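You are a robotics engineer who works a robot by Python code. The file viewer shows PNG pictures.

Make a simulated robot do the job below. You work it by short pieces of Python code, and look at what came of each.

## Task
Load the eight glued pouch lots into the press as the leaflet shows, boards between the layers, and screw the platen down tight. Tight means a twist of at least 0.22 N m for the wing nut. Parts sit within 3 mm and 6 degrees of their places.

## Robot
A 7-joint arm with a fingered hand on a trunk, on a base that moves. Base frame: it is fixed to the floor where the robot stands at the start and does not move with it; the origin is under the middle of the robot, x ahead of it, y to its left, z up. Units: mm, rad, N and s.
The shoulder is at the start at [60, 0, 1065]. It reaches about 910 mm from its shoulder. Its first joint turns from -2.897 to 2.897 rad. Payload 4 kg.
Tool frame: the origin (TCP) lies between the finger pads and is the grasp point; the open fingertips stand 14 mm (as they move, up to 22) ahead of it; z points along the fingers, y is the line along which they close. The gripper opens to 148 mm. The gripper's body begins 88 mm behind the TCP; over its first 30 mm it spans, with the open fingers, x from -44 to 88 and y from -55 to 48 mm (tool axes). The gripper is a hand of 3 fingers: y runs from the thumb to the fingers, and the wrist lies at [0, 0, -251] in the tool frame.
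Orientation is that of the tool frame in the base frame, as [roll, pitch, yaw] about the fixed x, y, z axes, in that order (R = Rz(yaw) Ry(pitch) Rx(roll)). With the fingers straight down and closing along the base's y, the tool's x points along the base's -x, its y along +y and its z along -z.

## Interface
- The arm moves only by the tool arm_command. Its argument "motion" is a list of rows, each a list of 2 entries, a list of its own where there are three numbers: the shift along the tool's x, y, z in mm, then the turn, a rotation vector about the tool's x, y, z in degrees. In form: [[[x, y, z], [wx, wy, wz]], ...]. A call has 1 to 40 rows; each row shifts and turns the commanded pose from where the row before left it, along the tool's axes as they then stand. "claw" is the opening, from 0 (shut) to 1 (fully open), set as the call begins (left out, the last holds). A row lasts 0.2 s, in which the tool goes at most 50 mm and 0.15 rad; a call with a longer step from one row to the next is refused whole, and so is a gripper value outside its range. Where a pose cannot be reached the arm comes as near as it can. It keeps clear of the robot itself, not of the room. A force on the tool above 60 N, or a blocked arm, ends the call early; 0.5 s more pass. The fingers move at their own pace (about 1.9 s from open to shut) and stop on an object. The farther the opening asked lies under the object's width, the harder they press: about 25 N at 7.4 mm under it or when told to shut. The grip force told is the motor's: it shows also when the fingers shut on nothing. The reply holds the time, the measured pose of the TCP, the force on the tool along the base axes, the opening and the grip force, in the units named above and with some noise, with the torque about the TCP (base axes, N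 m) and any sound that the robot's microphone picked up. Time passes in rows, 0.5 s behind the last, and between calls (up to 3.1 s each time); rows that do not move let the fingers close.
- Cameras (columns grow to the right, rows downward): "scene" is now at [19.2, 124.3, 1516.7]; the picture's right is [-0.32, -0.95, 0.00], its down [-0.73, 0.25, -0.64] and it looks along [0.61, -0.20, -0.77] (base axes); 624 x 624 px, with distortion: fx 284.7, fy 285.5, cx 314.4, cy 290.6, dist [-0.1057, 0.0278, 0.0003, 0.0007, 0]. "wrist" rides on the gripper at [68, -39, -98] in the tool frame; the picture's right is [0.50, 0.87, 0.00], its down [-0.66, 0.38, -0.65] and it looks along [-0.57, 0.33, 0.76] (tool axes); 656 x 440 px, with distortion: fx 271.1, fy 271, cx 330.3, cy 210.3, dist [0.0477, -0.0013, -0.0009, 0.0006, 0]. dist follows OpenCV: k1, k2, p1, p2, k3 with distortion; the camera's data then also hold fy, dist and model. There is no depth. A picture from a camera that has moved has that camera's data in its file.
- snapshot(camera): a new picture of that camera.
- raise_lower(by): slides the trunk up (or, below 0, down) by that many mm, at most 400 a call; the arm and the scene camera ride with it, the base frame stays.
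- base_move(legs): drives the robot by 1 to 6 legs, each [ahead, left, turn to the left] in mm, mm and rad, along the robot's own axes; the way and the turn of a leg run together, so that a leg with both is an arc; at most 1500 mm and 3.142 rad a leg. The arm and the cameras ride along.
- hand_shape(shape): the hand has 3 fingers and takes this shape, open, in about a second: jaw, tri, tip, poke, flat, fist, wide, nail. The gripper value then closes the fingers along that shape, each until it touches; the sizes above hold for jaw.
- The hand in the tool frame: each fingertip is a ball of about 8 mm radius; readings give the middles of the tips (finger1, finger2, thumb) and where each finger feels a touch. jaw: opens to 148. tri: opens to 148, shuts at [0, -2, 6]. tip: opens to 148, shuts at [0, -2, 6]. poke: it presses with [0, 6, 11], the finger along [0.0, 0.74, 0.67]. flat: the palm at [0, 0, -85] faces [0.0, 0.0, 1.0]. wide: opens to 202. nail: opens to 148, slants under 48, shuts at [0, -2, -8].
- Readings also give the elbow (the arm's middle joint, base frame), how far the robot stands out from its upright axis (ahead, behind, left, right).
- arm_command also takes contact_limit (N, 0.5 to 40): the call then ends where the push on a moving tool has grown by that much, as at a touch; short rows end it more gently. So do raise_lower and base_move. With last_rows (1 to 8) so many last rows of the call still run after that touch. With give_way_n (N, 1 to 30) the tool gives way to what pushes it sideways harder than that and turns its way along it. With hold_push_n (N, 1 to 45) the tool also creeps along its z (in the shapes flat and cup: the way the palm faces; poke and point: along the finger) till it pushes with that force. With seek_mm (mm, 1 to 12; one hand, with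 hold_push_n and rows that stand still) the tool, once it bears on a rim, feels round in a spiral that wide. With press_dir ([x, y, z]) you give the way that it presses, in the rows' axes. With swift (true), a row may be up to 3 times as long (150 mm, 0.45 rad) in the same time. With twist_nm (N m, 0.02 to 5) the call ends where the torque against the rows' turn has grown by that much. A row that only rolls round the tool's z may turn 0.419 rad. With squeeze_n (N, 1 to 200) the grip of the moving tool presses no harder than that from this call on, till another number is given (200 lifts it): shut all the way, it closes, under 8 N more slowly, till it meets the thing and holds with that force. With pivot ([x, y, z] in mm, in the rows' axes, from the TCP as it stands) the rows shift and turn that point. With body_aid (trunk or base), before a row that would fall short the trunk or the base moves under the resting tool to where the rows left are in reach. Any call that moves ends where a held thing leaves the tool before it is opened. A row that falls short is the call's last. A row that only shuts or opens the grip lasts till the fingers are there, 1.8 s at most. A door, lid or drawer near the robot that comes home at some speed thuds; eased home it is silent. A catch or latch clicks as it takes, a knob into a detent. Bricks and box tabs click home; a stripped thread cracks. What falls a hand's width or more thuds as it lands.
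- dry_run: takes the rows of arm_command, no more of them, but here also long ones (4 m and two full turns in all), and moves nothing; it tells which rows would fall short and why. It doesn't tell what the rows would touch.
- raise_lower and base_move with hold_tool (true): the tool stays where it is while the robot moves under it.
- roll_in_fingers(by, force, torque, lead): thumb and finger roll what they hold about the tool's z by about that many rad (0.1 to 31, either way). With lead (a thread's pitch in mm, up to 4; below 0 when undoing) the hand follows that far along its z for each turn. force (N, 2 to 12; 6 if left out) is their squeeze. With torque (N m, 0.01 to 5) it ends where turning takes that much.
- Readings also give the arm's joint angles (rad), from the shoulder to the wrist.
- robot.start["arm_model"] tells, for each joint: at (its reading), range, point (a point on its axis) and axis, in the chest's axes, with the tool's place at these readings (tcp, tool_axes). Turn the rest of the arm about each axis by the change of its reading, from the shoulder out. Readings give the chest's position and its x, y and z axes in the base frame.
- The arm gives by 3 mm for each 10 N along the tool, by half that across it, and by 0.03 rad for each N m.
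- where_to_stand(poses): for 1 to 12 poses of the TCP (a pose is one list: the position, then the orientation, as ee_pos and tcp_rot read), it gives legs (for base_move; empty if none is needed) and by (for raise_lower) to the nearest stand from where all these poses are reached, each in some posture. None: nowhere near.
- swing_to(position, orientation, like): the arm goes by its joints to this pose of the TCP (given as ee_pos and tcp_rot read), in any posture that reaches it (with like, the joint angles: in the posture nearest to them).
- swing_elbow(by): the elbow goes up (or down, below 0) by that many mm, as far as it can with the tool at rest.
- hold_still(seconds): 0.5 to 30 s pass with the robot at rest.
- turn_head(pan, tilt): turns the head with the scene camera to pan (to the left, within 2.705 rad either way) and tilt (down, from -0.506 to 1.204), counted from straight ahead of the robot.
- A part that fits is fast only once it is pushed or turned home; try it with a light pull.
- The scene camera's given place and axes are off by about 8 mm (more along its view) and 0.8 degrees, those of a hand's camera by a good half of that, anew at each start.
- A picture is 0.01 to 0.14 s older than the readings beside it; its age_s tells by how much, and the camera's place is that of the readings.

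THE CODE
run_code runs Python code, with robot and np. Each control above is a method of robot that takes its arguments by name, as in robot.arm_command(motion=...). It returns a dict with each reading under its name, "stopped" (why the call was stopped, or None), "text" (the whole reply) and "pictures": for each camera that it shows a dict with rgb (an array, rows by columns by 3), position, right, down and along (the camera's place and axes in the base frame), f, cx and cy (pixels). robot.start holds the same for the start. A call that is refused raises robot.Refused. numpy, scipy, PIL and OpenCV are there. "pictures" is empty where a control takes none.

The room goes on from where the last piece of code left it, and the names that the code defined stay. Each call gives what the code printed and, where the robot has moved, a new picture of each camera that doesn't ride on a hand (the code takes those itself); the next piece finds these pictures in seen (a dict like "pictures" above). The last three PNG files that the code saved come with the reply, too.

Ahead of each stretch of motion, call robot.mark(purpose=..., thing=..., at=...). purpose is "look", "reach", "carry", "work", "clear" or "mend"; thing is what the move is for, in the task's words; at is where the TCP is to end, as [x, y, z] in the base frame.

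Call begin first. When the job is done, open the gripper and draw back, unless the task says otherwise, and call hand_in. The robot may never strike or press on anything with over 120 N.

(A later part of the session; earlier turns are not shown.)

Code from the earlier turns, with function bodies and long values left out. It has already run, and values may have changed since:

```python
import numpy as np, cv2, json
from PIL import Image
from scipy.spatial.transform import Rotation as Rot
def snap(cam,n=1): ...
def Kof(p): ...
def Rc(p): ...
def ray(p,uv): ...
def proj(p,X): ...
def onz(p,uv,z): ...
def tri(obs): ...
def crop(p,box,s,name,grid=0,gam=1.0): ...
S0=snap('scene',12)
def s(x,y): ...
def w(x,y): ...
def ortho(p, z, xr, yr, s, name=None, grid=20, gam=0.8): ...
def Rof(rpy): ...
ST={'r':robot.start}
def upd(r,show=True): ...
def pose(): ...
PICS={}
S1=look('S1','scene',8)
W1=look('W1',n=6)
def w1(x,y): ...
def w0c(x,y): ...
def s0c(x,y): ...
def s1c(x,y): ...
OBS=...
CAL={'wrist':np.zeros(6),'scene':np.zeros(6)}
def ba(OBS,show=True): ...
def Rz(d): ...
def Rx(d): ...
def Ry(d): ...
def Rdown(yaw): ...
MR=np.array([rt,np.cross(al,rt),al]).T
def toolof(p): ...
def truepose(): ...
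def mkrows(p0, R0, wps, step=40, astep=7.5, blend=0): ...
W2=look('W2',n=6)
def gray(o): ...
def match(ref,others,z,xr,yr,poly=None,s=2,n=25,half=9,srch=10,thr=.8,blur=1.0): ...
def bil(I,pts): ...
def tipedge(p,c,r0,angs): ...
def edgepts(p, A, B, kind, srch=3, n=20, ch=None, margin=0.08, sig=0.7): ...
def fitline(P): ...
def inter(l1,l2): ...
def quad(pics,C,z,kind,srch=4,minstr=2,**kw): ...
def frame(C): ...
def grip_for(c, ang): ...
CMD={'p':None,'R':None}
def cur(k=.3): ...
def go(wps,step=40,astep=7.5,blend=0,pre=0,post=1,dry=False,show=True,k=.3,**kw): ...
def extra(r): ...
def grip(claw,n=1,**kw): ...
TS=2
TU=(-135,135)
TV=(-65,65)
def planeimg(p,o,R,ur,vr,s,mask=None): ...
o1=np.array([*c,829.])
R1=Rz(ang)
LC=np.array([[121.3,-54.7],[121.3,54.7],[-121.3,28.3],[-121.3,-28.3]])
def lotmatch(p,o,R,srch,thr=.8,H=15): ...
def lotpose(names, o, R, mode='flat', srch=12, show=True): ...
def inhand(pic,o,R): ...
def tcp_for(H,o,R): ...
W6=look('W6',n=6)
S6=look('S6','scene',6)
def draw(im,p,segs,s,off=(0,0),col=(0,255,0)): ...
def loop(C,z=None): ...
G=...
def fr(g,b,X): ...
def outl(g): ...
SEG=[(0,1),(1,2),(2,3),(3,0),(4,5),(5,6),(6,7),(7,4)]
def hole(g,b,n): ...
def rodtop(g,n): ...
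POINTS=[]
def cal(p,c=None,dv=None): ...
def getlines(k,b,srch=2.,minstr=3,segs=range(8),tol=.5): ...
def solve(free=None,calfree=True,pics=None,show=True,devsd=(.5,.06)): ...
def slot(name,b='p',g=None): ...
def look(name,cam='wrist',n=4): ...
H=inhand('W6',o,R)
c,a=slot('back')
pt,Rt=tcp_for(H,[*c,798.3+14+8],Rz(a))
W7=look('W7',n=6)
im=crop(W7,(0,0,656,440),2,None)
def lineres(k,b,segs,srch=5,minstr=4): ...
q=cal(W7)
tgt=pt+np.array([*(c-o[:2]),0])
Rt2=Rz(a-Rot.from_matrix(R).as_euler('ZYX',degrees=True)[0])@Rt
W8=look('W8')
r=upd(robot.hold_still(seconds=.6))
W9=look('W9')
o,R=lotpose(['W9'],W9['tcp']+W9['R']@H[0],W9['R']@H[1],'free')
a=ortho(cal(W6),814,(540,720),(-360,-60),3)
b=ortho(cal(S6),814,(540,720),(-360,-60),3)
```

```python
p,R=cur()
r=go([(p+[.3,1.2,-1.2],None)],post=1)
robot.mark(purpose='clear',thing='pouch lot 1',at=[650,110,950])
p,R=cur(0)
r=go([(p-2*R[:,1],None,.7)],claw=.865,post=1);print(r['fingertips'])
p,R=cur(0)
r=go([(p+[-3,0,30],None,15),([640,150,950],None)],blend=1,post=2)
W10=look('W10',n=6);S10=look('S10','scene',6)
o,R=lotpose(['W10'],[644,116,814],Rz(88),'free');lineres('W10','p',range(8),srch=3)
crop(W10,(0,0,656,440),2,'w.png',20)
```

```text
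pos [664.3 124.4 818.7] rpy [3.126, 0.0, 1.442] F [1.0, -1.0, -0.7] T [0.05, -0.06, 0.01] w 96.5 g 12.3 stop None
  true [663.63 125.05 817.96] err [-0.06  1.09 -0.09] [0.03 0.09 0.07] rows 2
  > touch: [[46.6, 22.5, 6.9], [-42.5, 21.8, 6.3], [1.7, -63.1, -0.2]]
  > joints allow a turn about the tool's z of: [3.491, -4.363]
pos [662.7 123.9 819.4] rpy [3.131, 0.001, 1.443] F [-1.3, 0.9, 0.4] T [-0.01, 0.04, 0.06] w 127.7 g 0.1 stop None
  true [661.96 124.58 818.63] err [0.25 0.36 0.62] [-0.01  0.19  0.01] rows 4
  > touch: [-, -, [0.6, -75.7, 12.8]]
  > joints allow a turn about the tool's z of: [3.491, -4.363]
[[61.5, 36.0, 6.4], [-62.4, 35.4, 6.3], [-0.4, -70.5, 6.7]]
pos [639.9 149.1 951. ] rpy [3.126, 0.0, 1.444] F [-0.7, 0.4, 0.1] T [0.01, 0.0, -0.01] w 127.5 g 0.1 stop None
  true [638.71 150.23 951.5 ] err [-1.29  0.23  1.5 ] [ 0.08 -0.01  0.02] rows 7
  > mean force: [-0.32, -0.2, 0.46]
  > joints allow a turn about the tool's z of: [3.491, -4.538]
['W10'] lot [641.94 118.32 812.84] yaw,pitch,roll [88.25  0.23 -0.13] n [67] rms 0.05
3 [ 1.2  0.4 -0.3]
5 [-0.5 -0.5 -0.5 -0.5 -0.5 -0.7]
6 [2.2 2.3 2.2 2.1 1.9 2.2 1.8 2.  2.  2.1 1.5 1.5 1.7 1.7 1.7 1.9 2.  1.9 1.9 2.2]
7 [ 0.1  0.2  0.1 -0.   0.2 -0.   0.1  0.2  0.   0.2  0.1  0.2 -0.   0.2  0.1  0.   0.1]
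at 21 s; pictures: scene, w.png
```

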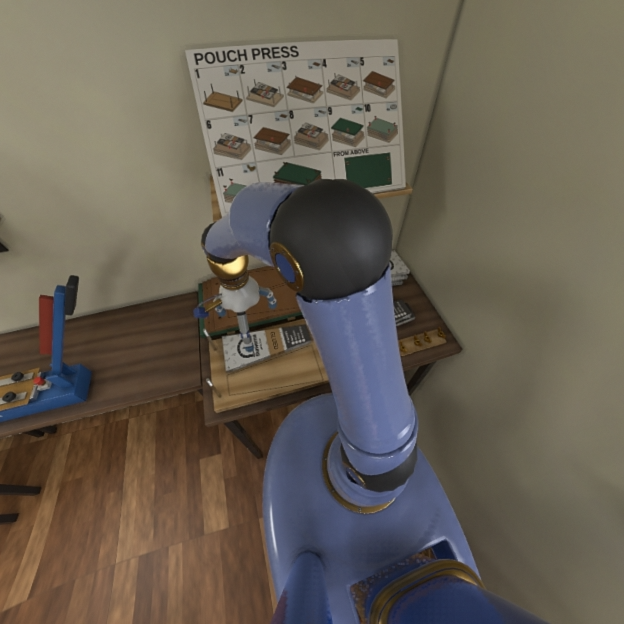

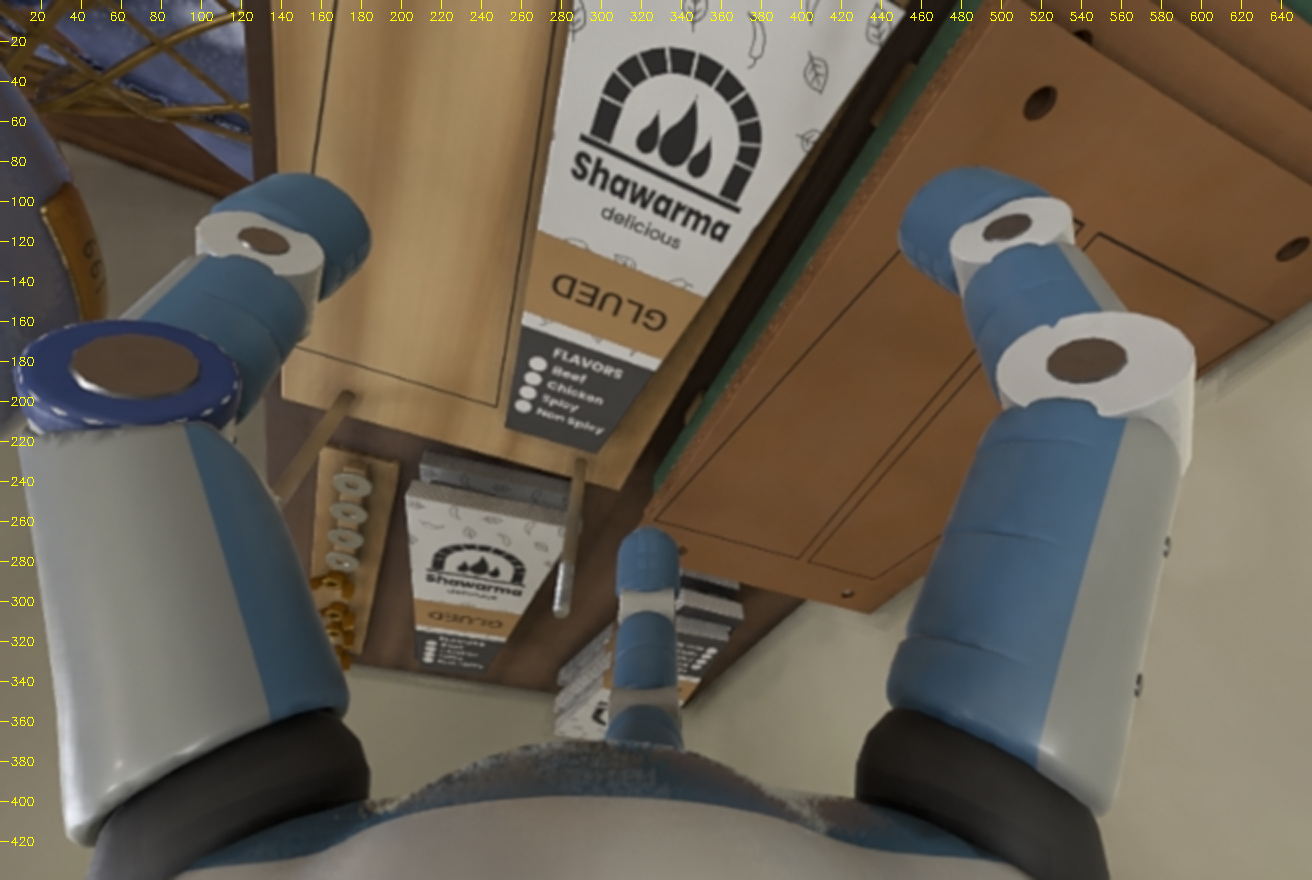

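```python
print(getlines('W10','p',3,4,[5,6,7]),getlines('W10','b1',3,3))
print(getlines('W7','b1',4,3),getlines('W8','p',4,4,[6,7]))
for n,uv in(('FL',(1040,102)),('BL',(1293,248)),('BR',(848,594))): POINTS.append(('W10',lambda g,n=n:hole(g,'b1',n),w1(*uv),.6))
POINTS.append(('W10',lambda g:rodtop(g,'BR'),w1(561,611),.8))
solve()
o,R=lotpose(['W10'],[644,116,814],Rz(88),'flat');print(slot('back'))
o,R=lotpose(['W9'],[644,116,814],Rz(88),'flat')
ob,Rb=lotpose(['W1','W2'],[808,-250,830],Rz(-92),'flat',srch=25)
for k in['W1','W2','W3']: 
    try: lotpose([k],ob,Rb,'fixz')
    except Exception as e: print(k,e)
of,Rf=lotpose(['W10','W6'],[622,-205,814],Rz(90),'flat',srch=20)
a=ortho(cal(W10),813,(480,740),(-60,260),3);b=ortho(cal(W1),830,(700,960),(-420,-100),3)
Image.fromarray(np.hstack([a,b])).save('a.png')
```

```text
3 7
5 1
{'px': (598.58, 0.72), 'py': (118.63, 0.71), 'pz': (798.29, 2.92), 'pa': (-1.91, 0.11), 'L': (244.82, 0.44), 'Ww': (109.88, 0.27), 'Wn': (57.13, 0.22), 'd': (45.93, 0.1), 'ax': (69.84, 0.29), 'ay': (146.7, 0.34), 'zr': (904.62, 2.95), 'b1x': (822.08, 0.71), 'b1y': (83.3, 0.74), 'b1z': (827.25, 2.92), 'b1a': (-1.86, 0.11)}
wrist [ 5.13 -1.28 -0.09 -0.31 -0.24  0.45] [0.61 1.96 2.22 0.06 0.08 0.09] scene [ 9.22  0.01 -5.08  0.06 -0.01 -0.37]
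{'S0': [-0.01, -0.01, 0.01, 0.01, 0.0, -0.02], 'S1': [-0.02, -0.02, 0.01, -0.02, -0.0, 0.03], 'W0': [-0.52, -0.75, -0.1, -0.01, 0.01, 0.0], 'W1': [0.44, 0.71, 0.48, 0.04, 0.01, -0.01], 'W10': [0.53, -0.83, 0.1, -0.05, -0.02, 0.03], 'W2': [0.07, 0.1, 0.05, 0.02, -0.01, -0.02], 'W3': [-0.27, 0.52, -0.07, 0.01, 0.01, -0.0], 'W6': [0.6, -0.01, -0.09, 0.0, 0.0, 0.02], 'W7': [-0.64, 0.03, -0.4, 0.01, 0.05, -0.01], 'W8': [-0.13, -0.01, 0.05, -0.01, 0.0, -0.02]}
cost 138.72983226955463 1587
bad [(('W0', 'b1', 1), 1.8), (('W0', 'b1', 3), 1.8), (('W0', 'b1', 7), 2.3), (('S1', 'b1', 7), 1.6)]
['W10'] lot [642.62 117.37 813.73] yaw,pitch,roll [88.27  0.    0.  ] n [67] rms 0.09
(array([644.48, 117.1 ]), np.float64(88.09415230622687))
['W9'] lot [643.49 115.32 815.49] yaw,pitch,roll [88.16  0.    0.  ] n [59] rms 0.36
['W1', 'W2'] lot [ 800.11 -269.62  833.44] yaw,pitch,roll [-90.83   0.     0.  ] n [5] rms 0.06
['W1'] lot [ 801.84 -280.04  833.44] yaw,pitch,roll [-89.65   0.     0.  ] n [39] rms 0.30
['W2'] lot [ 800.28 -278.01  833.44] yaw,pitch,roll [-89.68   0.     0.  ] n [51] rms 0.40
['W3'] lot [ 798.79 -278.39  833.44] yaw,pitch,roll [-89.46   0.     0.  ] n [11] rms 0.70
['W10', 'W6'] lot [ 624.46 -199.65  817.57] yaw,pitch,roll [92.03  0.    0.  ] n [64, 35] rms 0.19
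at 21 s; pictures: a.png
```

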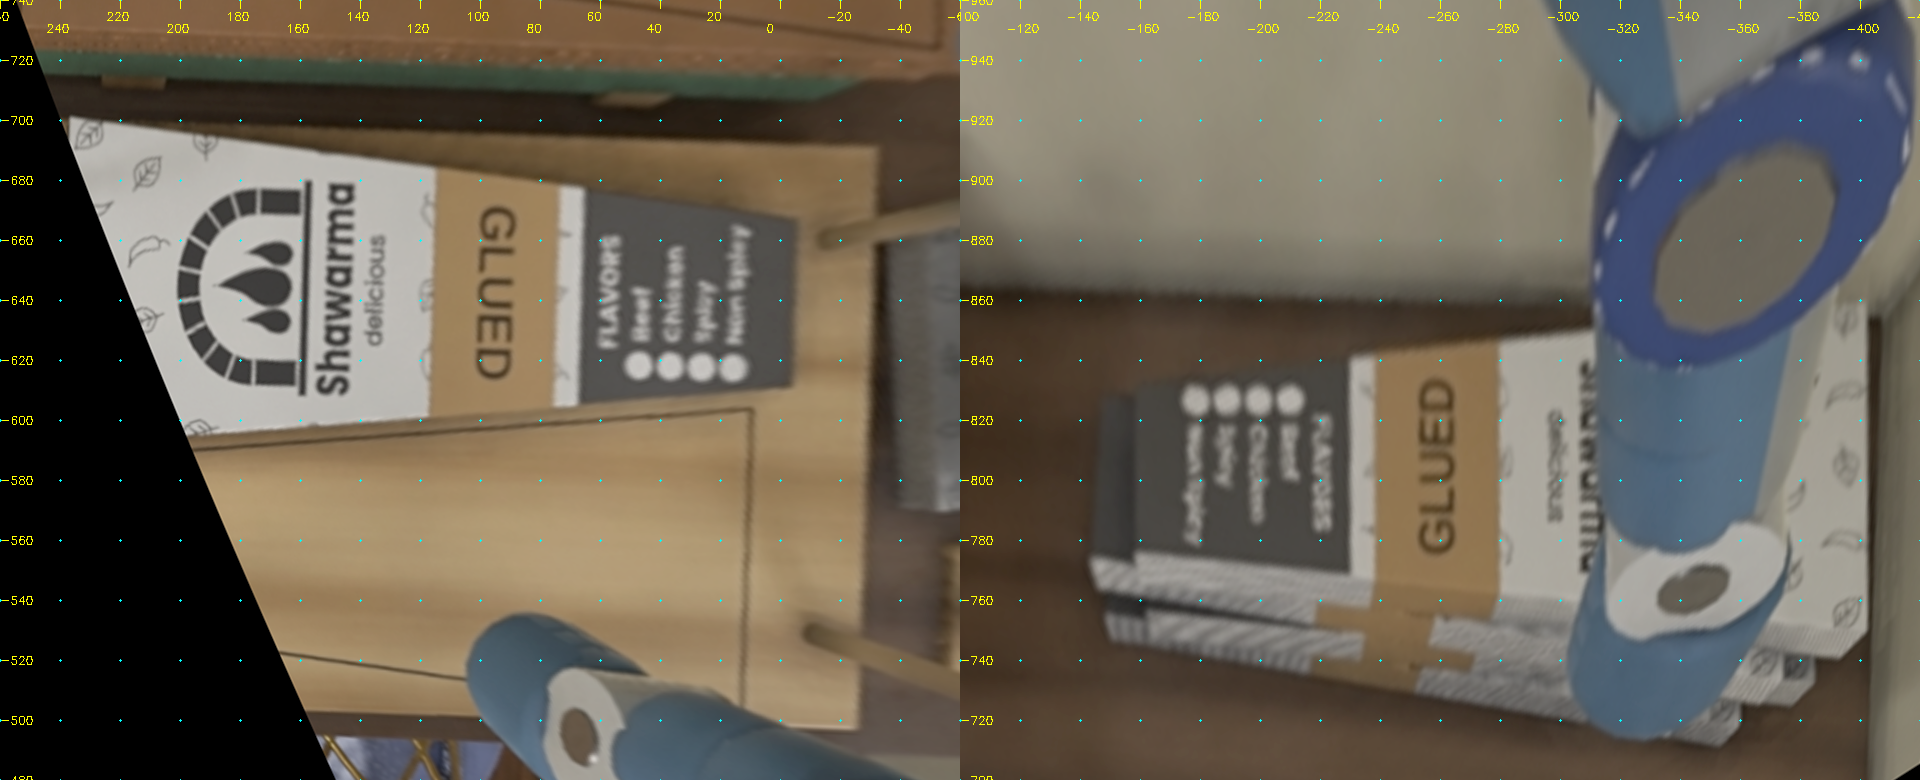

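```python
Lp=np.array([tri([(cal(PICS[k]),uv) for k,uv in OBS[n].items()])[0] for n in OBS if n[0] in 'LM']);print(Lp[:,2])
z1=float(np.median(Lp[:,2]))
o,R=lotpose(['W1','W2'],o1,R1,'flat');print(z1)
C=(o+np.c_[LC,np.zeros(4)]@R.T)[:,:2]
C=quad([['W1'],['W2'],['W2'],['W1','W2']],C,z1,'step',srch=2,minstr=1);print(frame(C))
for k in['W2','W3']:
    C2=quad([['W1'],[k],[k],[k]],C,z1,'step',srch=2,minstr=.7);print(frame(C2))
```

```text
[830.45 830.17 830.26 830.29 830.49 830.67 830.33 830.27 830.45 830.75 830.24 830.18 830.23 830.34 830.22 830.45 830.17 830.35 830.31 830.72 830.3
 830.39 830.32 830.58 830.76 830.37 830.57 830.69 830.49 830.57 830.32 830.45]
['W1', 'W2'] lot [ 625.15 -217.46  830.7 ] yaw,pitch,roll [88.1  0.   0. ] n [49, 64] rms 0.14
830.3632521844568
[(20, 20), (13, 15), (14, 16), (32, 40)]
(array([ 625.28, -217.8 ]), np.float64(88.07161993370363), np.float64(243.49003287746902), np.float64(109.03799499589553), np.float64(57.82344301524734))
[(20, 20), (14, 16), (14, 18), (16, 20)]
(array([ 625.22, -217.8 ]), np.float64(88.11315221527587), np.float64(243.5127805879351), np.float64(108.89888531965063), np.float64(57.80919315279972))
[(20, 20), (15, 15), (20, 20), (15, 19)]
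(array([ 625.28, -217.84]), np.float64(88.243323481884), np.float64(243.59226878751136), np.float64(109.0546435166875), np.float64(57.14568954462037))
at 21 s; pictures: none, as the robot has not moved
```

```python
c,ang=frame(C2)[:2];o1=np.array([*c,z1]);R1=Rz(ang)
ta=planeimg(cal(W1),o1,R1,TU,TV,TS);tb=planeimg(cal(W2),o1,R1,TU,TV,TS)
ok=cv2.erode((tb.min(2)>3).astype(np.uint8),np.ones((7,7),np.uint8))>0
TPL=np.where(ok[...,None],tb,ta);TG=cv2.GaussianBlur(gray(TPL),(0,0),1.6)
LC=np.array([[121.8,-54.5],[121.8,54.5],[-121.8,28.6],[-121.8,-28.6]])
a=crop(S0,(195,130,395,195),6,None,10,gam=.7);b=crop(S6,(200,165,425,235),6,None,10,gam=.7)
o_=np.zeros((a.shape[0]+b.shape[0],b.shape[1],3),np.uint8);o_[:a.shape[0],:a.shape[1]]=a;o_[a.shape[0]:]=b;Image.fromarray(o_).save('a.png')
```

```text
at 21 s; pictures: a.png
```

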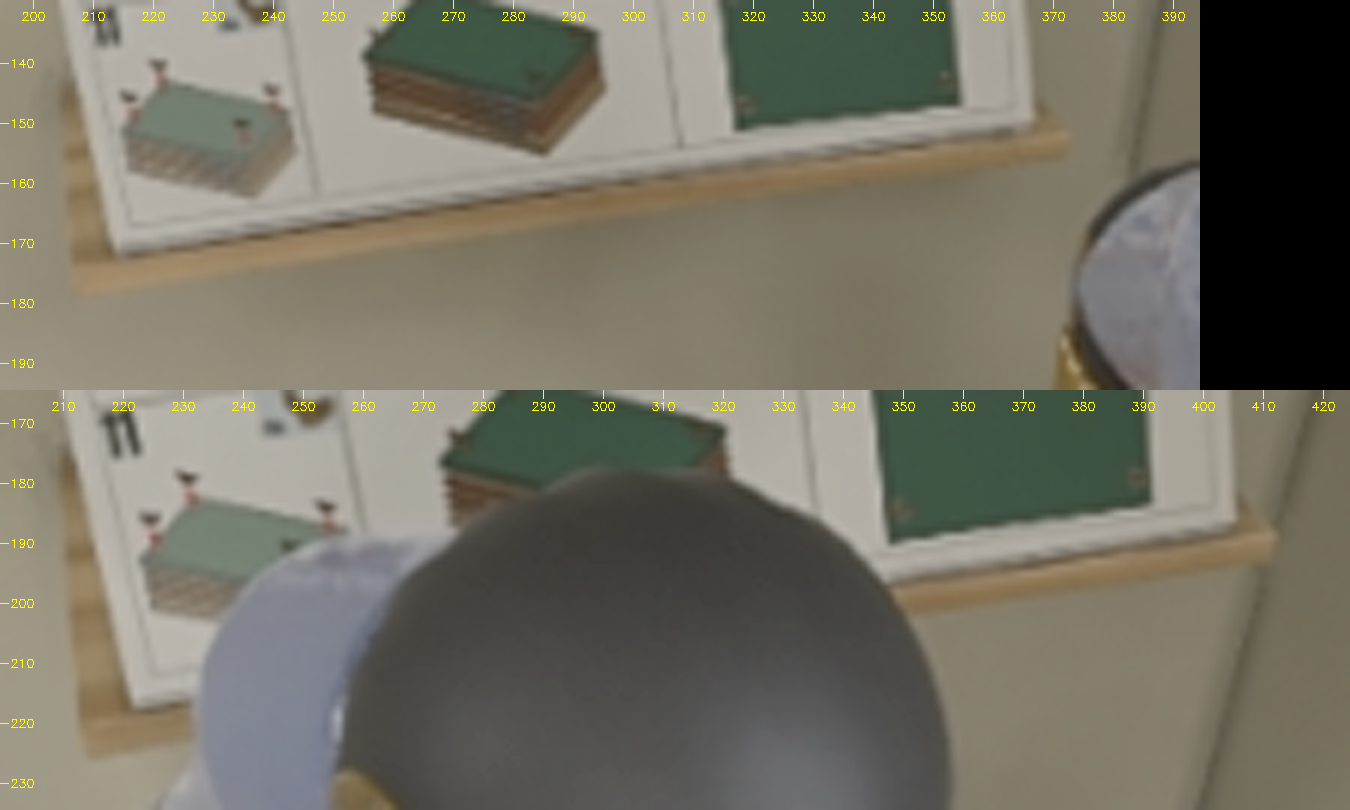

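```python
for n,a,b in[('ledge R top',(372.6,151),(411.8,188.6)),('ledge L top',(206.5,174),(212.8,221)),('leaf BR',(366.5,149.5),(405.3,186)),('leaf BL',(214,171),(222,216.6)),('ledge L back',(205.2,144),(210.3,174))]:
    print(n,*tri([(cal(S0),a),(cal(S6),b)]))
print('top',tri([(cal(S0),(356,27.5)),(cal(S6),(398,38.5))]))
```

```text
ledge R top [ 716.48 -289.45 1175.58] [array([-0.2,  0.2]), array([ 0.2, -0.2])]
ledge L top [ 730.03  162.75 1176.03] [array([-0.1,  0. ]), array([ 0.2, -0. ])]
leaf BR [ 724.63 -274.77 1179.08] [array([ 0.1, -0.1]), array([-0.1,  0.2])]
leaf BL [ 738.53  143.2  1176.26] [array([-0.1,  0. ]), array([ 0.1, -0. ])]
ledge L back [ 972.72  156.4  1156.91] [array([ 0.2, -0. ]), array([-0.3,  0. ])]
top (array([ 870.26, -279.13, 1437.46]), [array([ 0.1, -0.4]), array([-0.2,  0.5])])
at 21 s; pictures: none, as the robot has not moved
```

```python
AM=robot.start['arm_model']
def fk(q,chest):
    pts=[np.array(x,float) for x in AM['point']];ax=[np.array(x,float) for x in AM['axis']];t=np.array(AM['tcp'],float)
    for i in range(7):
        R=Rot.from_rotvec(ax[i]/np.linalg.norm(ax[i])*(q[i]-AM['at'][i])).as_matrix();c=pts[i].copy()
        for j in range(i+1,7): pts[j]=c+R@(pts[j]-c);ax[j]=R@ax[j]
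        t=c+R@(t-c)
    return [p+chest for p in pts],ax,t+chest
r=ST['r'];pts,ax,t=fk(r['joint angles'],np.array(r['chest position']));print(pts,t,r['elbow'])
def sph(im,p,X,rad,s,off,col=(255,0,0)):
    d=X-p['position'];D=np.linalg.norm(d);d=d/D;e1=np.cross(d,[0,0,1]);e1/=np.linalg.norm(e1);e2=np.cross(d,e1);k=rad/np.sqrt(1-(rad/D)**2)
    pts=proj(p,[X+k*(np.cos(a)*e1+np.sin(a)*e2) for a in np.linspace(0,6.283,40)])
    cv2.polylines(im,[(((pts-off+.5)*s-.5)*16).astype(np.int32)],True,col,1,cv2.LINE_AA,4)
im=crop(S10,(180,160,420,380),5,None,gam=.8)
for X in(pts[3],pts[4],pts[5],pts[6]): sph(im,cal(S10),X,40,5,(180,160))
Image.fromarray(im).save('a.png')
```

```text
[array([267.2,   0.6, 902.7]), array([ 267.2,    0.6, 1064.6]), array([ 292.03,   11.3 , 1161.92]), array([ 382.48,   49.45, 1379.12]), array([ 478.27,   87.53, 1341.33]), array([ 635.99,  149.49, 1201.12]), array([ 636.99,  149.38, 1131.13])] [639.54 149.2  950.54] [383.9, 50.1, 1379.6]
at 21 s; pictures: a.png
```

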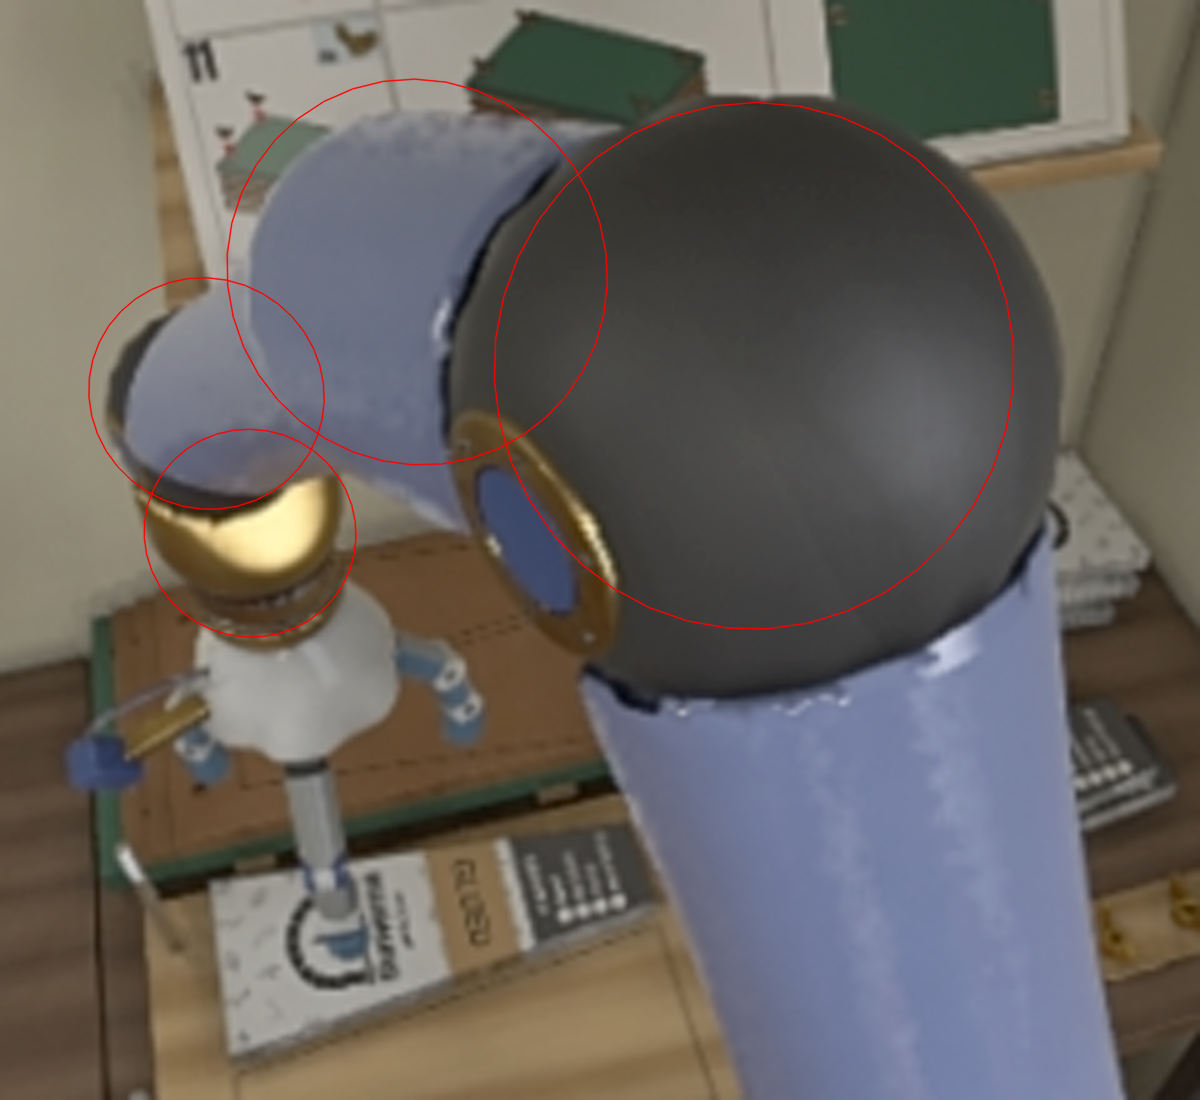

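```python
def elbow_of(S,Wr,psi):
    v=Wr-S;d=np.linalg.norm(v);v=v/d;a,b=338.7,325.5;d=min(d,a+b-.5)
    x=(a*a-b*b+d*d)/(2*d);h=np.sqrt(max(a*a-x*x,0));up=np.array([0,0,1.])-v[2]*v;up/=np.linalg.norm(up);lf=np.cross(up,v)
    return S+x*v+h*(np.cos(psi)*up+np.sin(psi)*lf)
def shoulder(r=None):
    r=r or ST['r'];return np.array(r['chest position'])+np.array(r['chest axes'][0])*60
def psi_now():
    S=shoulder();p,R=pose();Wr=p-251*R[:,2];v=Wr-S;v/=np.linalg.norm(v);up=np.array([0,0,1.])-v[2]*v;up/=np.linalg.norm(up);e=np.array(ST['r']['elbow'])-S
    return np.arctan2(e@np.cross(up,v),e@up)
def dbox(P,lo,hi): return np.linalg.norm(np.maximum(np.maximum(np.array(lo)-P,P-np.array(hi)),0),axis=1)
def obst(P):
    Q=P.copy();Q[:,0]-=(P[:,1]+63)*.03
    L=(Q-[731,0,1177])@Ry(29.3)
    return {'ledge':dbox(Q,[721,-292,1161],[980,166,1178]),'leaf':dbox(L,[-2,-282,0],[10,150,300]),'wall':930-Q[:,0],'rwall':P[:,1]+455,'sealer':dbox(P,[625,635,700],[735,1200,1150])}
def clear(p,R,S,psi):
    Wr=p-251*R[:,2];E=elbow_of(S,Wr,psi);P=np.r_[np.linspace(E,Wr,20),np.linspace(Wr,p-90*R[:,2],8),[p+R@[70,-40,-100]]]
    rad=np.r_[np.linspace(44,37,20),np.linspace(37,48,8),22]
    o={k:float((v-rad).min()) for k,v in obst(P).items()};k=min(o,key=o.get);return o[k],k
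def pathclear(wps,S=None,psis=None,p0=None):
    S=shoulder() if S is None else np.array(S,float);psis=[psi_now()+d for d in(-.25,0,.25)] if psis is None else psis
    pa,Ra=cur() if p0 is None else p0;out=[]
    for wp in wps:
        pb=np.array(wp[0],float);Rb=Ra if wp[1] is None else wp[1];rv=Rot.from_matrix(Ra.T@Rb).as_rotvec()
        m=min(clear(pa+(pb-pa)*t,Ra@Rot.from_rotvec(rv*t).as_matrix(),S,ps) for t in np.linspace(0,1,15) for ps in psis)
        out.append((round(m[0]),m[1],round(float(np.linalg.norm(pb-251*Rb[:,2]-S)))));pa,Ra=pb,Rb
    return out
print(psi_now(),shoulder())
wps=[([630,-170,935],Rdown(6)),([660,-290,858],None),([818,-294,850],None),([818,-294,832],None),([818,-294,850],None),([660,-290,855],None),([620,-250,950],None)]
for z in(1064,1000,950,915): print(z,pathclear(wps,[267,0,z],[-.3,0,.3]))
```

```text
0.008516122471554066 [ 267.2     0.6  1064.41]
1064 [(49, 'ledge', 419), (33, 'ledge', 490), (-19, 'ledge', 626), (-16, 'ledge', 625), (-16, 'ledge', 626), (-18, 'ledge', 490), (35, 'ledge', 454)]
1000 [(49, 'ledge', 442), (33, 'ledge', 500), (-5, 'ledge', 633), (2, 'ledge', 630), (2, 'ledge', 633), (-4, 'ledge', 500), (35, 'ledge', 477)]
950 [(49, 'ledge', 465), (33, 'ledge', 514), (6, 'ledge', 643), (18, 'ledge', 639), (18, 'ledge', 643), (7, 'ledge', 513), (35, 'ledge', 500)]
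915 [(49, 'ledge', 484), (33, 'ledge', 526), (12, 'ledge', 652), (23, 'ledge', 647), (23, 'ledge', 652), (13, 'ledge', 524), (35, 'ledge', 519)]
at 21 s; pictures: none, as the robot has not moved
```

```python
wps=[([630,-170,935],Rdown(6)),([660,-290,852],None),([818,-294,848],None),([818,-294,832],None),([818,-294,843],None),([660,-290,843],None),([620,-250,950],None)]
for ps in(0,-.4,-.8): print(ps,pathclear(wps,[267,0,915],[ps]))
robot.mark(purpose='reach',thing='pouch lot 2',at=[818,-294,832])
r=upd(robot.raise_lower(by=-150,hold_tool=True));print(r['chest position'],r['elbow'],r['joint angles'],psi_now());extra(r)
CMD['p']=None
```

```text
0 [(49, 'ledge', 484), (35, 'ledge', 523), (15, 'ledge', 651), (25, 'ledge', 647), (30, 'ledge', 650), (20, 'ledge', 520), (38, 'ledge', 519)]
-0.4 [(49, 'ledge', 484), (35, 'ledge', 523), (17, 'ledge', 651), (25, 'ledge', 647), (30, 'ledge', 650), (23, 'ledge', 520), (38, 'ledge', 519)]
-0.8 [(49, 'ledge', 484), (35, 'ledge', 523), (21, 'ledge', 651), (25, 'ledge', 647), (30, 'ledge', 650), (28, 'ledge', 520), (38, 'ledge', 519)]
pos [640.3 148.8 951.2] rpy [3.126, 0.0, 1.444] F [0.1, -0.5, 0.4] T [0.0, -0.01, 0.01] w 127.5 g 0.1 stop None
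[206.6, -0.6, 914.0] [336.1, 30.3, 1246.9] [-0.426, 0.117, -0.047, 1.7, -0.002, 1.311, 0.508] 0.011226195467252516
at 24 s; pictures: scene
```

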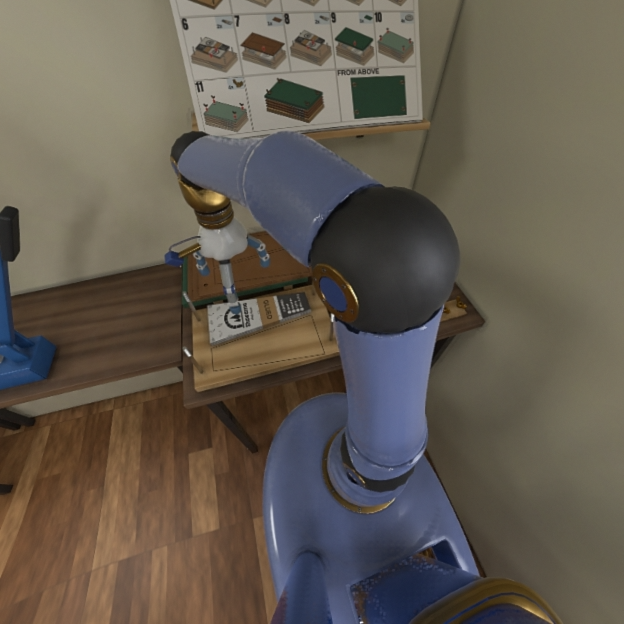

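```python
wps=[([630,-130,945],Rdown(6)),([665,-275,856],None)]
print(pathclear(wps))
r=go(wps,claw=1,blend=1,post=2);print(r['chest position'],r['elbow'],r['joint angles'],psi_now())
W11=look('W11');S11=look('S11','scene',6)
ob,Rb=lotpose(['W11'],[802,-280,830.5],Rz(-89.6),'flat');lotpose(['W11','W1','W2'],ob,Rb,'flat')
of,Rf=lotpose(['W11'],of,Rf,'flat')
crop(W11,(0,0,656,440),1.5,'w.png')
```

```text
[(50, 'ledge', 478), (30, 'ledge', 521)]
pos [ 668.  -277.   858.1] rpy [3.138, 0.003, 1.674] F [0.4, -0.2, -0.9] T [-0.03, -0.03, 0.02] w 147.1 g 0.1 stop None
  true [ 667.96 -277.04  858.65] err [ 2.96 -2.04  2.65] [-0.19 -0.16 -0.1 ] rows 15
  > mean force: [0.48, -0.92, -0.22]
  > joints allow a turn about the tool's z of: [4.538, -2.443]
[206.7, -0.7, 914.0] [434.8, -67.8, 1204.0] [0.298, 0.464, -0.421, 1.548, 0.199, 1.168, -0.86] 0.19450937600612309
['W11'] lot [ 804.43 -282.25  830.9 ] yaw,pitch,roll [-89.75   0.     0.  ] n [38] rms 0.16
['W11', 'W1', 'W2'] lot [ 803.85 -280.93  830.63] yaw,pitch,roll [-89.81   0.     0.  ] n [38, 42, 51] rms 0.78
['W11'] lot [ 625.78 -203.46  816.97] yaw,pitch,roll [92.06  0.    0.  ] n [24] rms 0.08
at 27 s; pictures: scene, w.png
```

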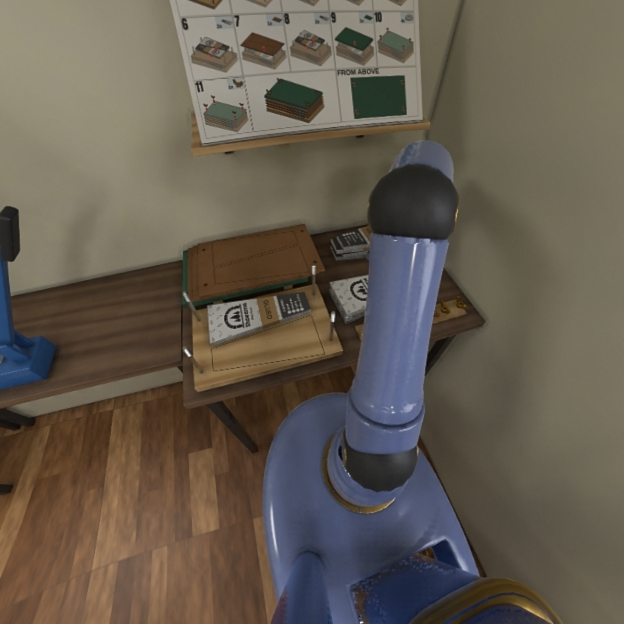

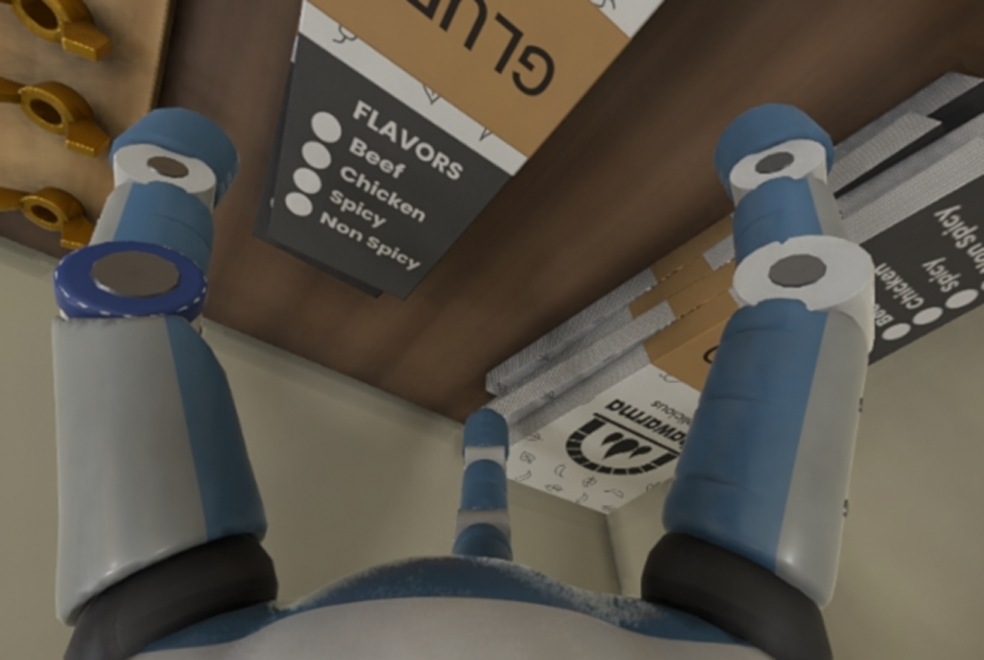

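```python
crop(S11,(185,105,440,165),6,'a.png',10,gam=.7)
for n,a,b,c in[('ledge R top',(372.6,151),(411.8,188.6),(430.3,122.3)),('ledge L top',(206.5,174),(212.8,221),(192.3,149))]:
    print(n,*tri([(cal(S0),a),(cal(S6),b),(cal(S11),c)]))
for z in(1160,1150,1140): print(z,onz(cal(S11),[(229,153),(359,137.5)],z))
```

```text
ledge R top [ 718.66 -291.51 1173.68] [array([0.1, 0.4]), array([ 0.3, -0.1]), array([-0.4, -0.5])]
ledge L top [ 739.3   162.82 1170.33] [array([0.2, 0.4]), array([ 0.5, -0.3]), array([-0.9, -0.3])]
1160 [[ 721.69  102.99 1160.  ]
 [ 711.57 -134.39 1160.  ]]
1150 [[ 745.44  102.35 1150.  ]
 [ 734.85 -146.28 1150.  ]]
1140 [[ 769.2   101.71 1140.  ]
 [ 758.13 -158.16 1140.  ]]
at 27 s; pictures: a.png
```

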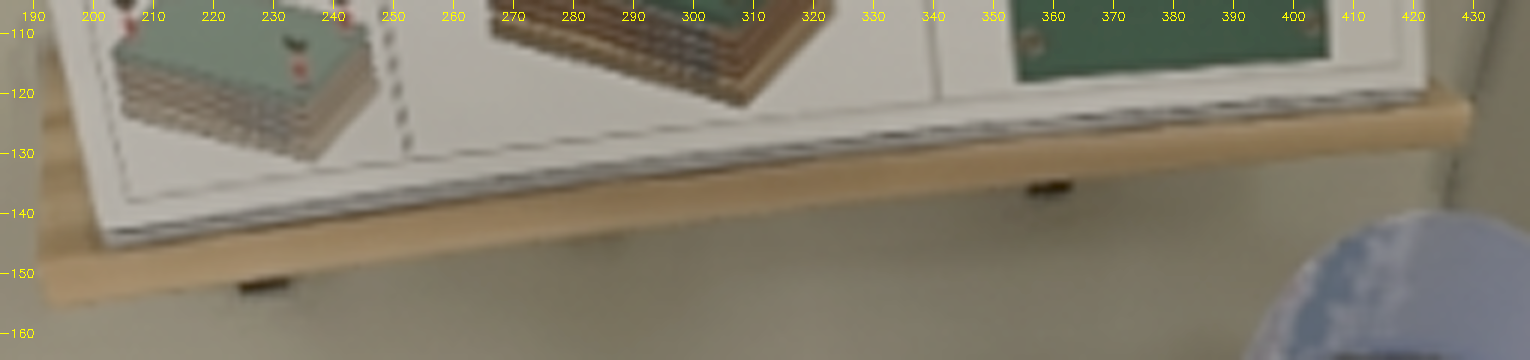

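```python
def grip_for(c,ang):
    u=np.array([np.cos(np.radians(ang)),np.sin(np.radians(ang))]);com=np.array(c[:2])+12.7*u
    yaw=(ang-90-6.07) if u[1]>0 else (ang+90+6.07)
    n=np.array([np.cos(np.radians(yaw)),np.sin(np.radians(yaw))])
    return com+15.5*n,yaw
def yawof(R): return Rot.from_matrix(R).as_euler('ZYX',degrees=True)[0]
g,yaw=grip_for([804,-281.5],-89.8);print(g,yaw)
wps=[([690,g[1]+4,850],Rdown(yaw)),([*g,849],None,30),([*g,832.5],None,9)]
print(pathclear(wps))
r=go(wps,k=1,post=2);print(r['chest position'],r['elbow'],r['joint angles'],psi_now())
W12=look('W12');ob,Rb=lotpose(['W12'],ob,Rb,'flat');print(grip_for(ob,yawof(Rb)))
crop(W12,(0,0,656,440),1.5,'w.png')
```

```text
[ 819.45 -292.51] 6.270000000000003
[(28, 'ledge', 545), (15, 'ledge', 652), (24, 'ledge', 648)]
pos [ 816.6 -289.7  829.9] rpy [-3.135, -0.004, 1.683] F [0.8, -0.5, 2.4] T [0.06, -0.03, -0.03] w 147.4 g 0.0 stop None
  true [ 816.84 -289.3   831.24] err [-2.61  3.2  -1.26] [0.13 0.27 0.1 ] rows 10
  > mean force: [0.27, -0.32, 1.31]
  > touch: [[70.7, 35.6, 10.3], -, -]
  > joints allow a turn about the tool's z of: [3.84, -2.443]
[206.7, -0.7, 914.0] [541.1, -120.1, 1075.8] [0.372, 0.983, -0.335, 0.702, 0.278, 1.494, -0.698] 0.27033039967502687
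['W12'] lot [ 805.4  -279.84  830.37] yaw,pitch,roll [-89.76   0.     0.  ] n [50] rms 0.21
(array([ 820.86, -290.84]), np.float64(6.311273006482189))
at 29 s; pictures: scene, w.png
```

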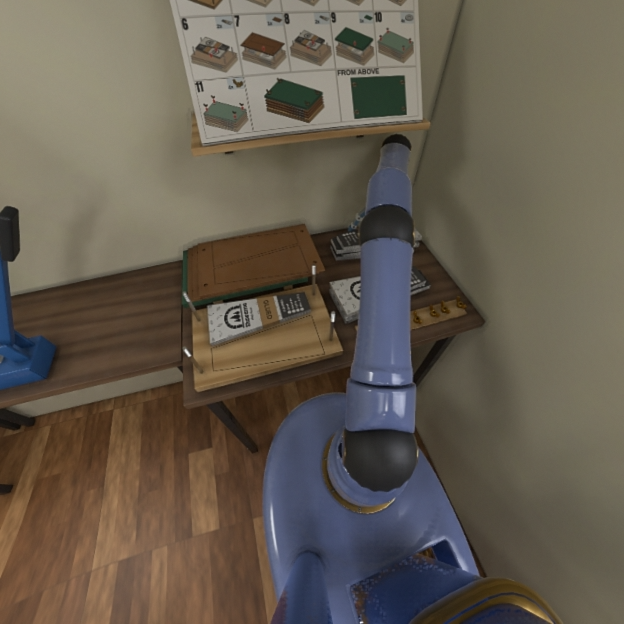

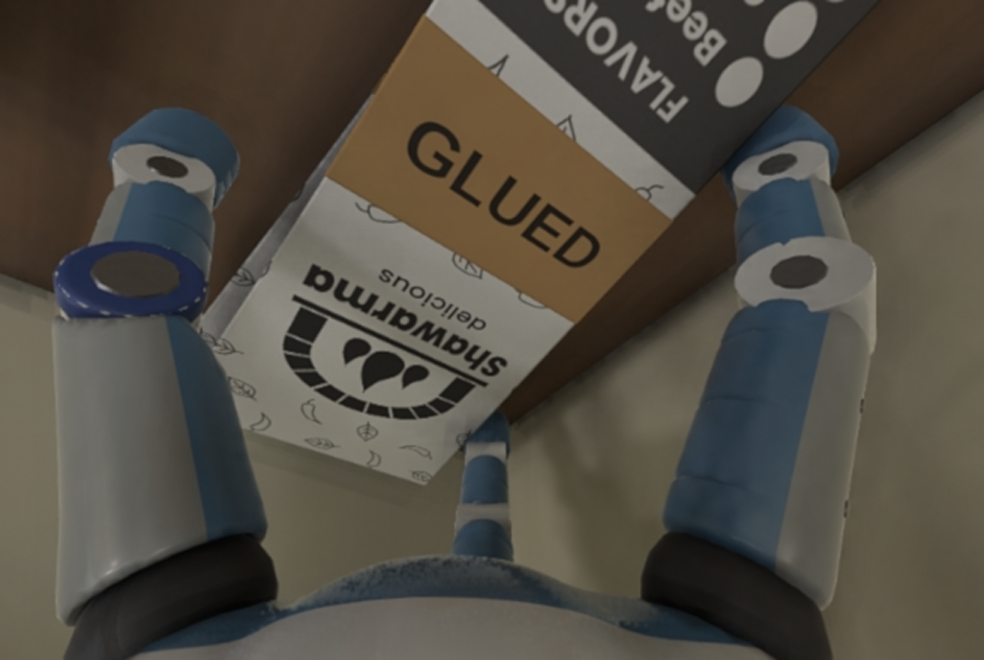

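```python
# shift the wrist camera back along the tool's z, and with it all heights
DZ=3.0
CAL['wrist'][:3]+=MR.T@np.array([0,0,-DZ]);CAL['scene'][:3]+=Rc(S1).T@np.array([0,0,DZ])
for k in('pz','zr','b1z'): G[k]+=DZ
import inspect
ZPRI=(MR@CAL['wrist'][:3])[2];print(ZPRI)
POINTS.append(('W1',None,None,None));POINTS.pop()
CMD['p'],CMD['R']=truepose()
r=go([([820.3,-290.8,835],None)],post=1)
r=grip(0,n=2,squeeze_n=12)
robot.mark(purpose='carry',thing='pouch lot 2',at=[565,110,820])
p,R=cur(0)
r=go([(p+[0,0,11],None,6)],post=3);print(r['fingertips'])
W13=look('W13');o,R=lotpose(['W13'],[804,-281,844],Rz(-89.8),'free');H=inhand('W13',o,R)
for t in W13['tips']: print(R.T@(W13['tcp']+W13['R']@np.array(t)-o))
crop(W13,(0,0,656,440),1.5,'w.png')
```

```text
-2.2327621199962575
pos [ 819.6 -293.   833.8] rpy [-3.138, 0.001, 1.683] F [0.3, 0.2, 0.4] T [0.01, -0.01, -0.01] w 147.3 g 0.1 stop None
  true [ 820.76 -292.53  833.07] err [ 0.46 -1.73 -1.93] [-0.09 -0.05  0.03] rows 2
  > joints allow a turn about the tool's z of: [3.84, -2.443]
pos [ 820.2 -293.3  834.8] rpy [-3.138, 0.001, 1.683] F [0.9, 0.5, 0.1] T [0.03, 0.02, -0.01] w 111.3 g 11.3 stop None
  tips [[55.2, 32.2, 5.8], [-51.1, 30.8, 4.8], [0.3, -69.5, 5.7]]
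  > mean force: [0.7, 0.11, 0.29]
  > touch: [[58.6, 30.0, 14.6], [-51.0, 24.1, 5.2], [-0.9, -62.5, 3.3]]
  > joints allow a turn about the tool's z of: [3.84, -2.443]
pos [ 820.6 -292.9  845.9] rpy [-3.138, 0.001, 1.683] F [-0.5, 0.3, -0.9] T [0.03, -0.03, 0.02] w 94.2 g 12.0 stop None
  true [ 820.65 -292.98  844.39] err [ 0.35 -2.18 -1.61] [-0.09 -0.16  0.05] rows 5
  > mean force: [0.33, -0.01, -0.96]
  > touch: [[43.3, 21.9, 5.6], [-43.7, 23.1, 5.4], [-1.6, -65.1, -0.6]]
  > joints allow a turn about the tool's z of: [3.84, -2.443]
[[42.8, 27.9, 5.4], [-43.1, 28.1, 5.9], [-0.2, -69.5, 5.4]]
['W13'] lot [ 800.46 -282.31  842.98] yaw,pitch,roll [-89.6    0.2   -0.89] n [49] rms 0.37
[-34.67  43.4   -3.49]
[50.73 52.64 -3.57]
[ 18.33 -48.93  -4.52]
at 34 s; pictures: scene, w.png
```

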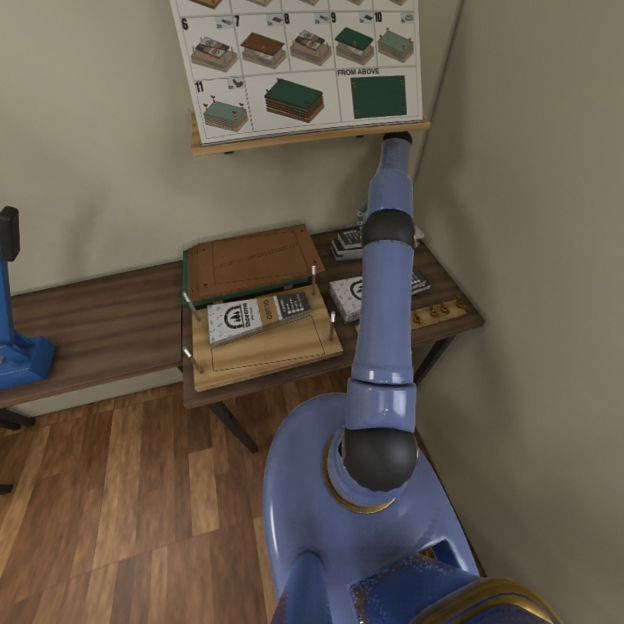

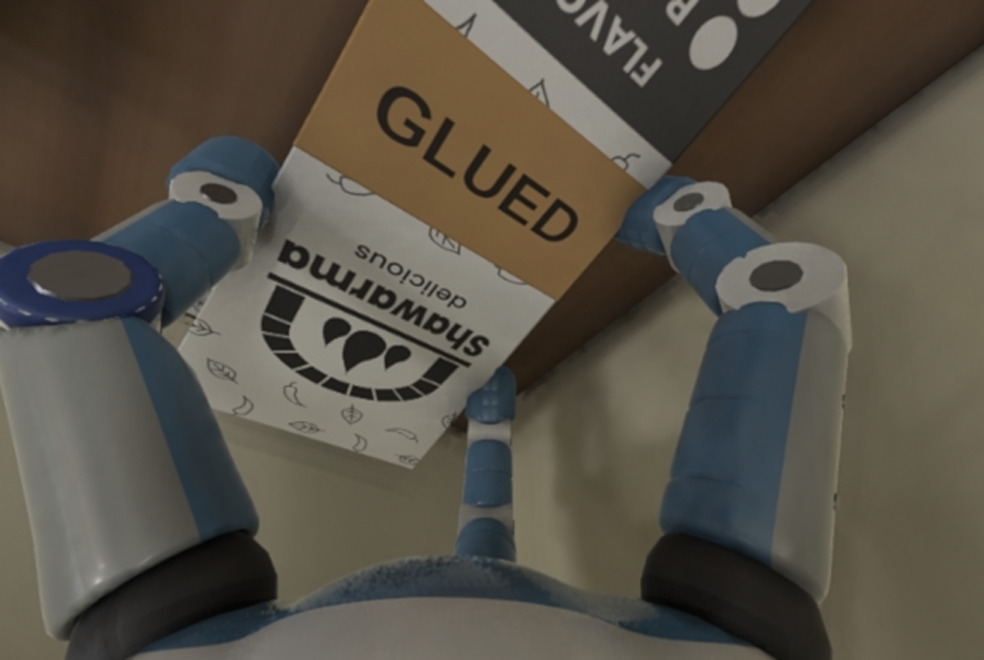

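```python
TH=13.6
def lot_target(name,b,off=0.,dz=0.):
    c,a=slot(name,b);return np.array([*c,G[b+'z']+TH+dz])+Rz(G[b+'a'])@[-off,0,0],Rz(a)
ot,Rl=lot_target('front','p',13,8);pt,Rt=tcp_for(H,ot,Rl);print(pt)
p,R=cur(0)
wps=[([675,p[1]+5,p[2]+1],None,33),([620,-240,948],None),([pt[0],pt[1]-15,950],Rt),(pt+[0,0,25],None),(pt,None,13)]
print(pathclear(wps))
r=go(wps,step=38,blend=1,post=2,k=0);print(r['fingertips'])
W14=look('W14',n=6)
o,R=lotpose(['W14'],W14['tcp']+W14['R']@H[0],W14['R']@H[1],'free');print(ot,yawof(Rl))
o1_,R1_=lotpose(['W14'],[642.6,117.4,815],Rz(88.2),'flat');print(slot('back'))
lineres('W14','p',[6,7])
crop(W14,(0,0,656,440),1.5,'w.png')
```

```text
[559.4  109.12 824.66]
[(17, 'ledge', 532), (27, 'ledge', 514), (55, 'ledge', 419), (129, 'ledge', 362), (143, 'ledge', 349)]
pos [558.9 105.6 822.8] rpy [3.126, 0.006, 1.641] F [0.6, 0.3, -1.3] T [0.01, -0.06, 0.0] w 94.0 g 12.4 stop None
  true [559.59 106.32 822.81] err [ 0.19 -2.8  -1.85] [-0.24 -0.24  0.02] rows 25
  > mean force: [0.5, 0.45, -2.01]
  > touch: [[43.1, 22.1, 6.2], [-43.5, 23.7, 5.9], [-1.5, -65.7, 0.2]]
  > joints allow a turn about the tool's z of: [2.618, -3.142]
[[42.7, 27.0, 5.8], [-43.1, 28.1, 5.9], [-0.2, -69.5, 5.4]]
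['W14'] lot [539.59 117.55 820.8 ] yaw,pitch,roll [-91.38  -0.01   0.07] n [48] rms 0.26
[539.68 120.59 822.89] -91.9058476937731
['W14'] lot [642.96 116.58 815.31] yaw,pitch,roll [88.62  0.    0.  ] n [37] rms 0.36
(array([644.48, 117.1 ]), np.float64(88.09415230622687))
6 [-4.6 -5.2]
7 [-0.7 -0.2 -0.7 -0.6 -0.6 -0.5 -0.6 -0.6 -0.4  1.8 -0.1 -0.3 -0.2 -0.1]
at 39 s; pictures: scene, w.png
```

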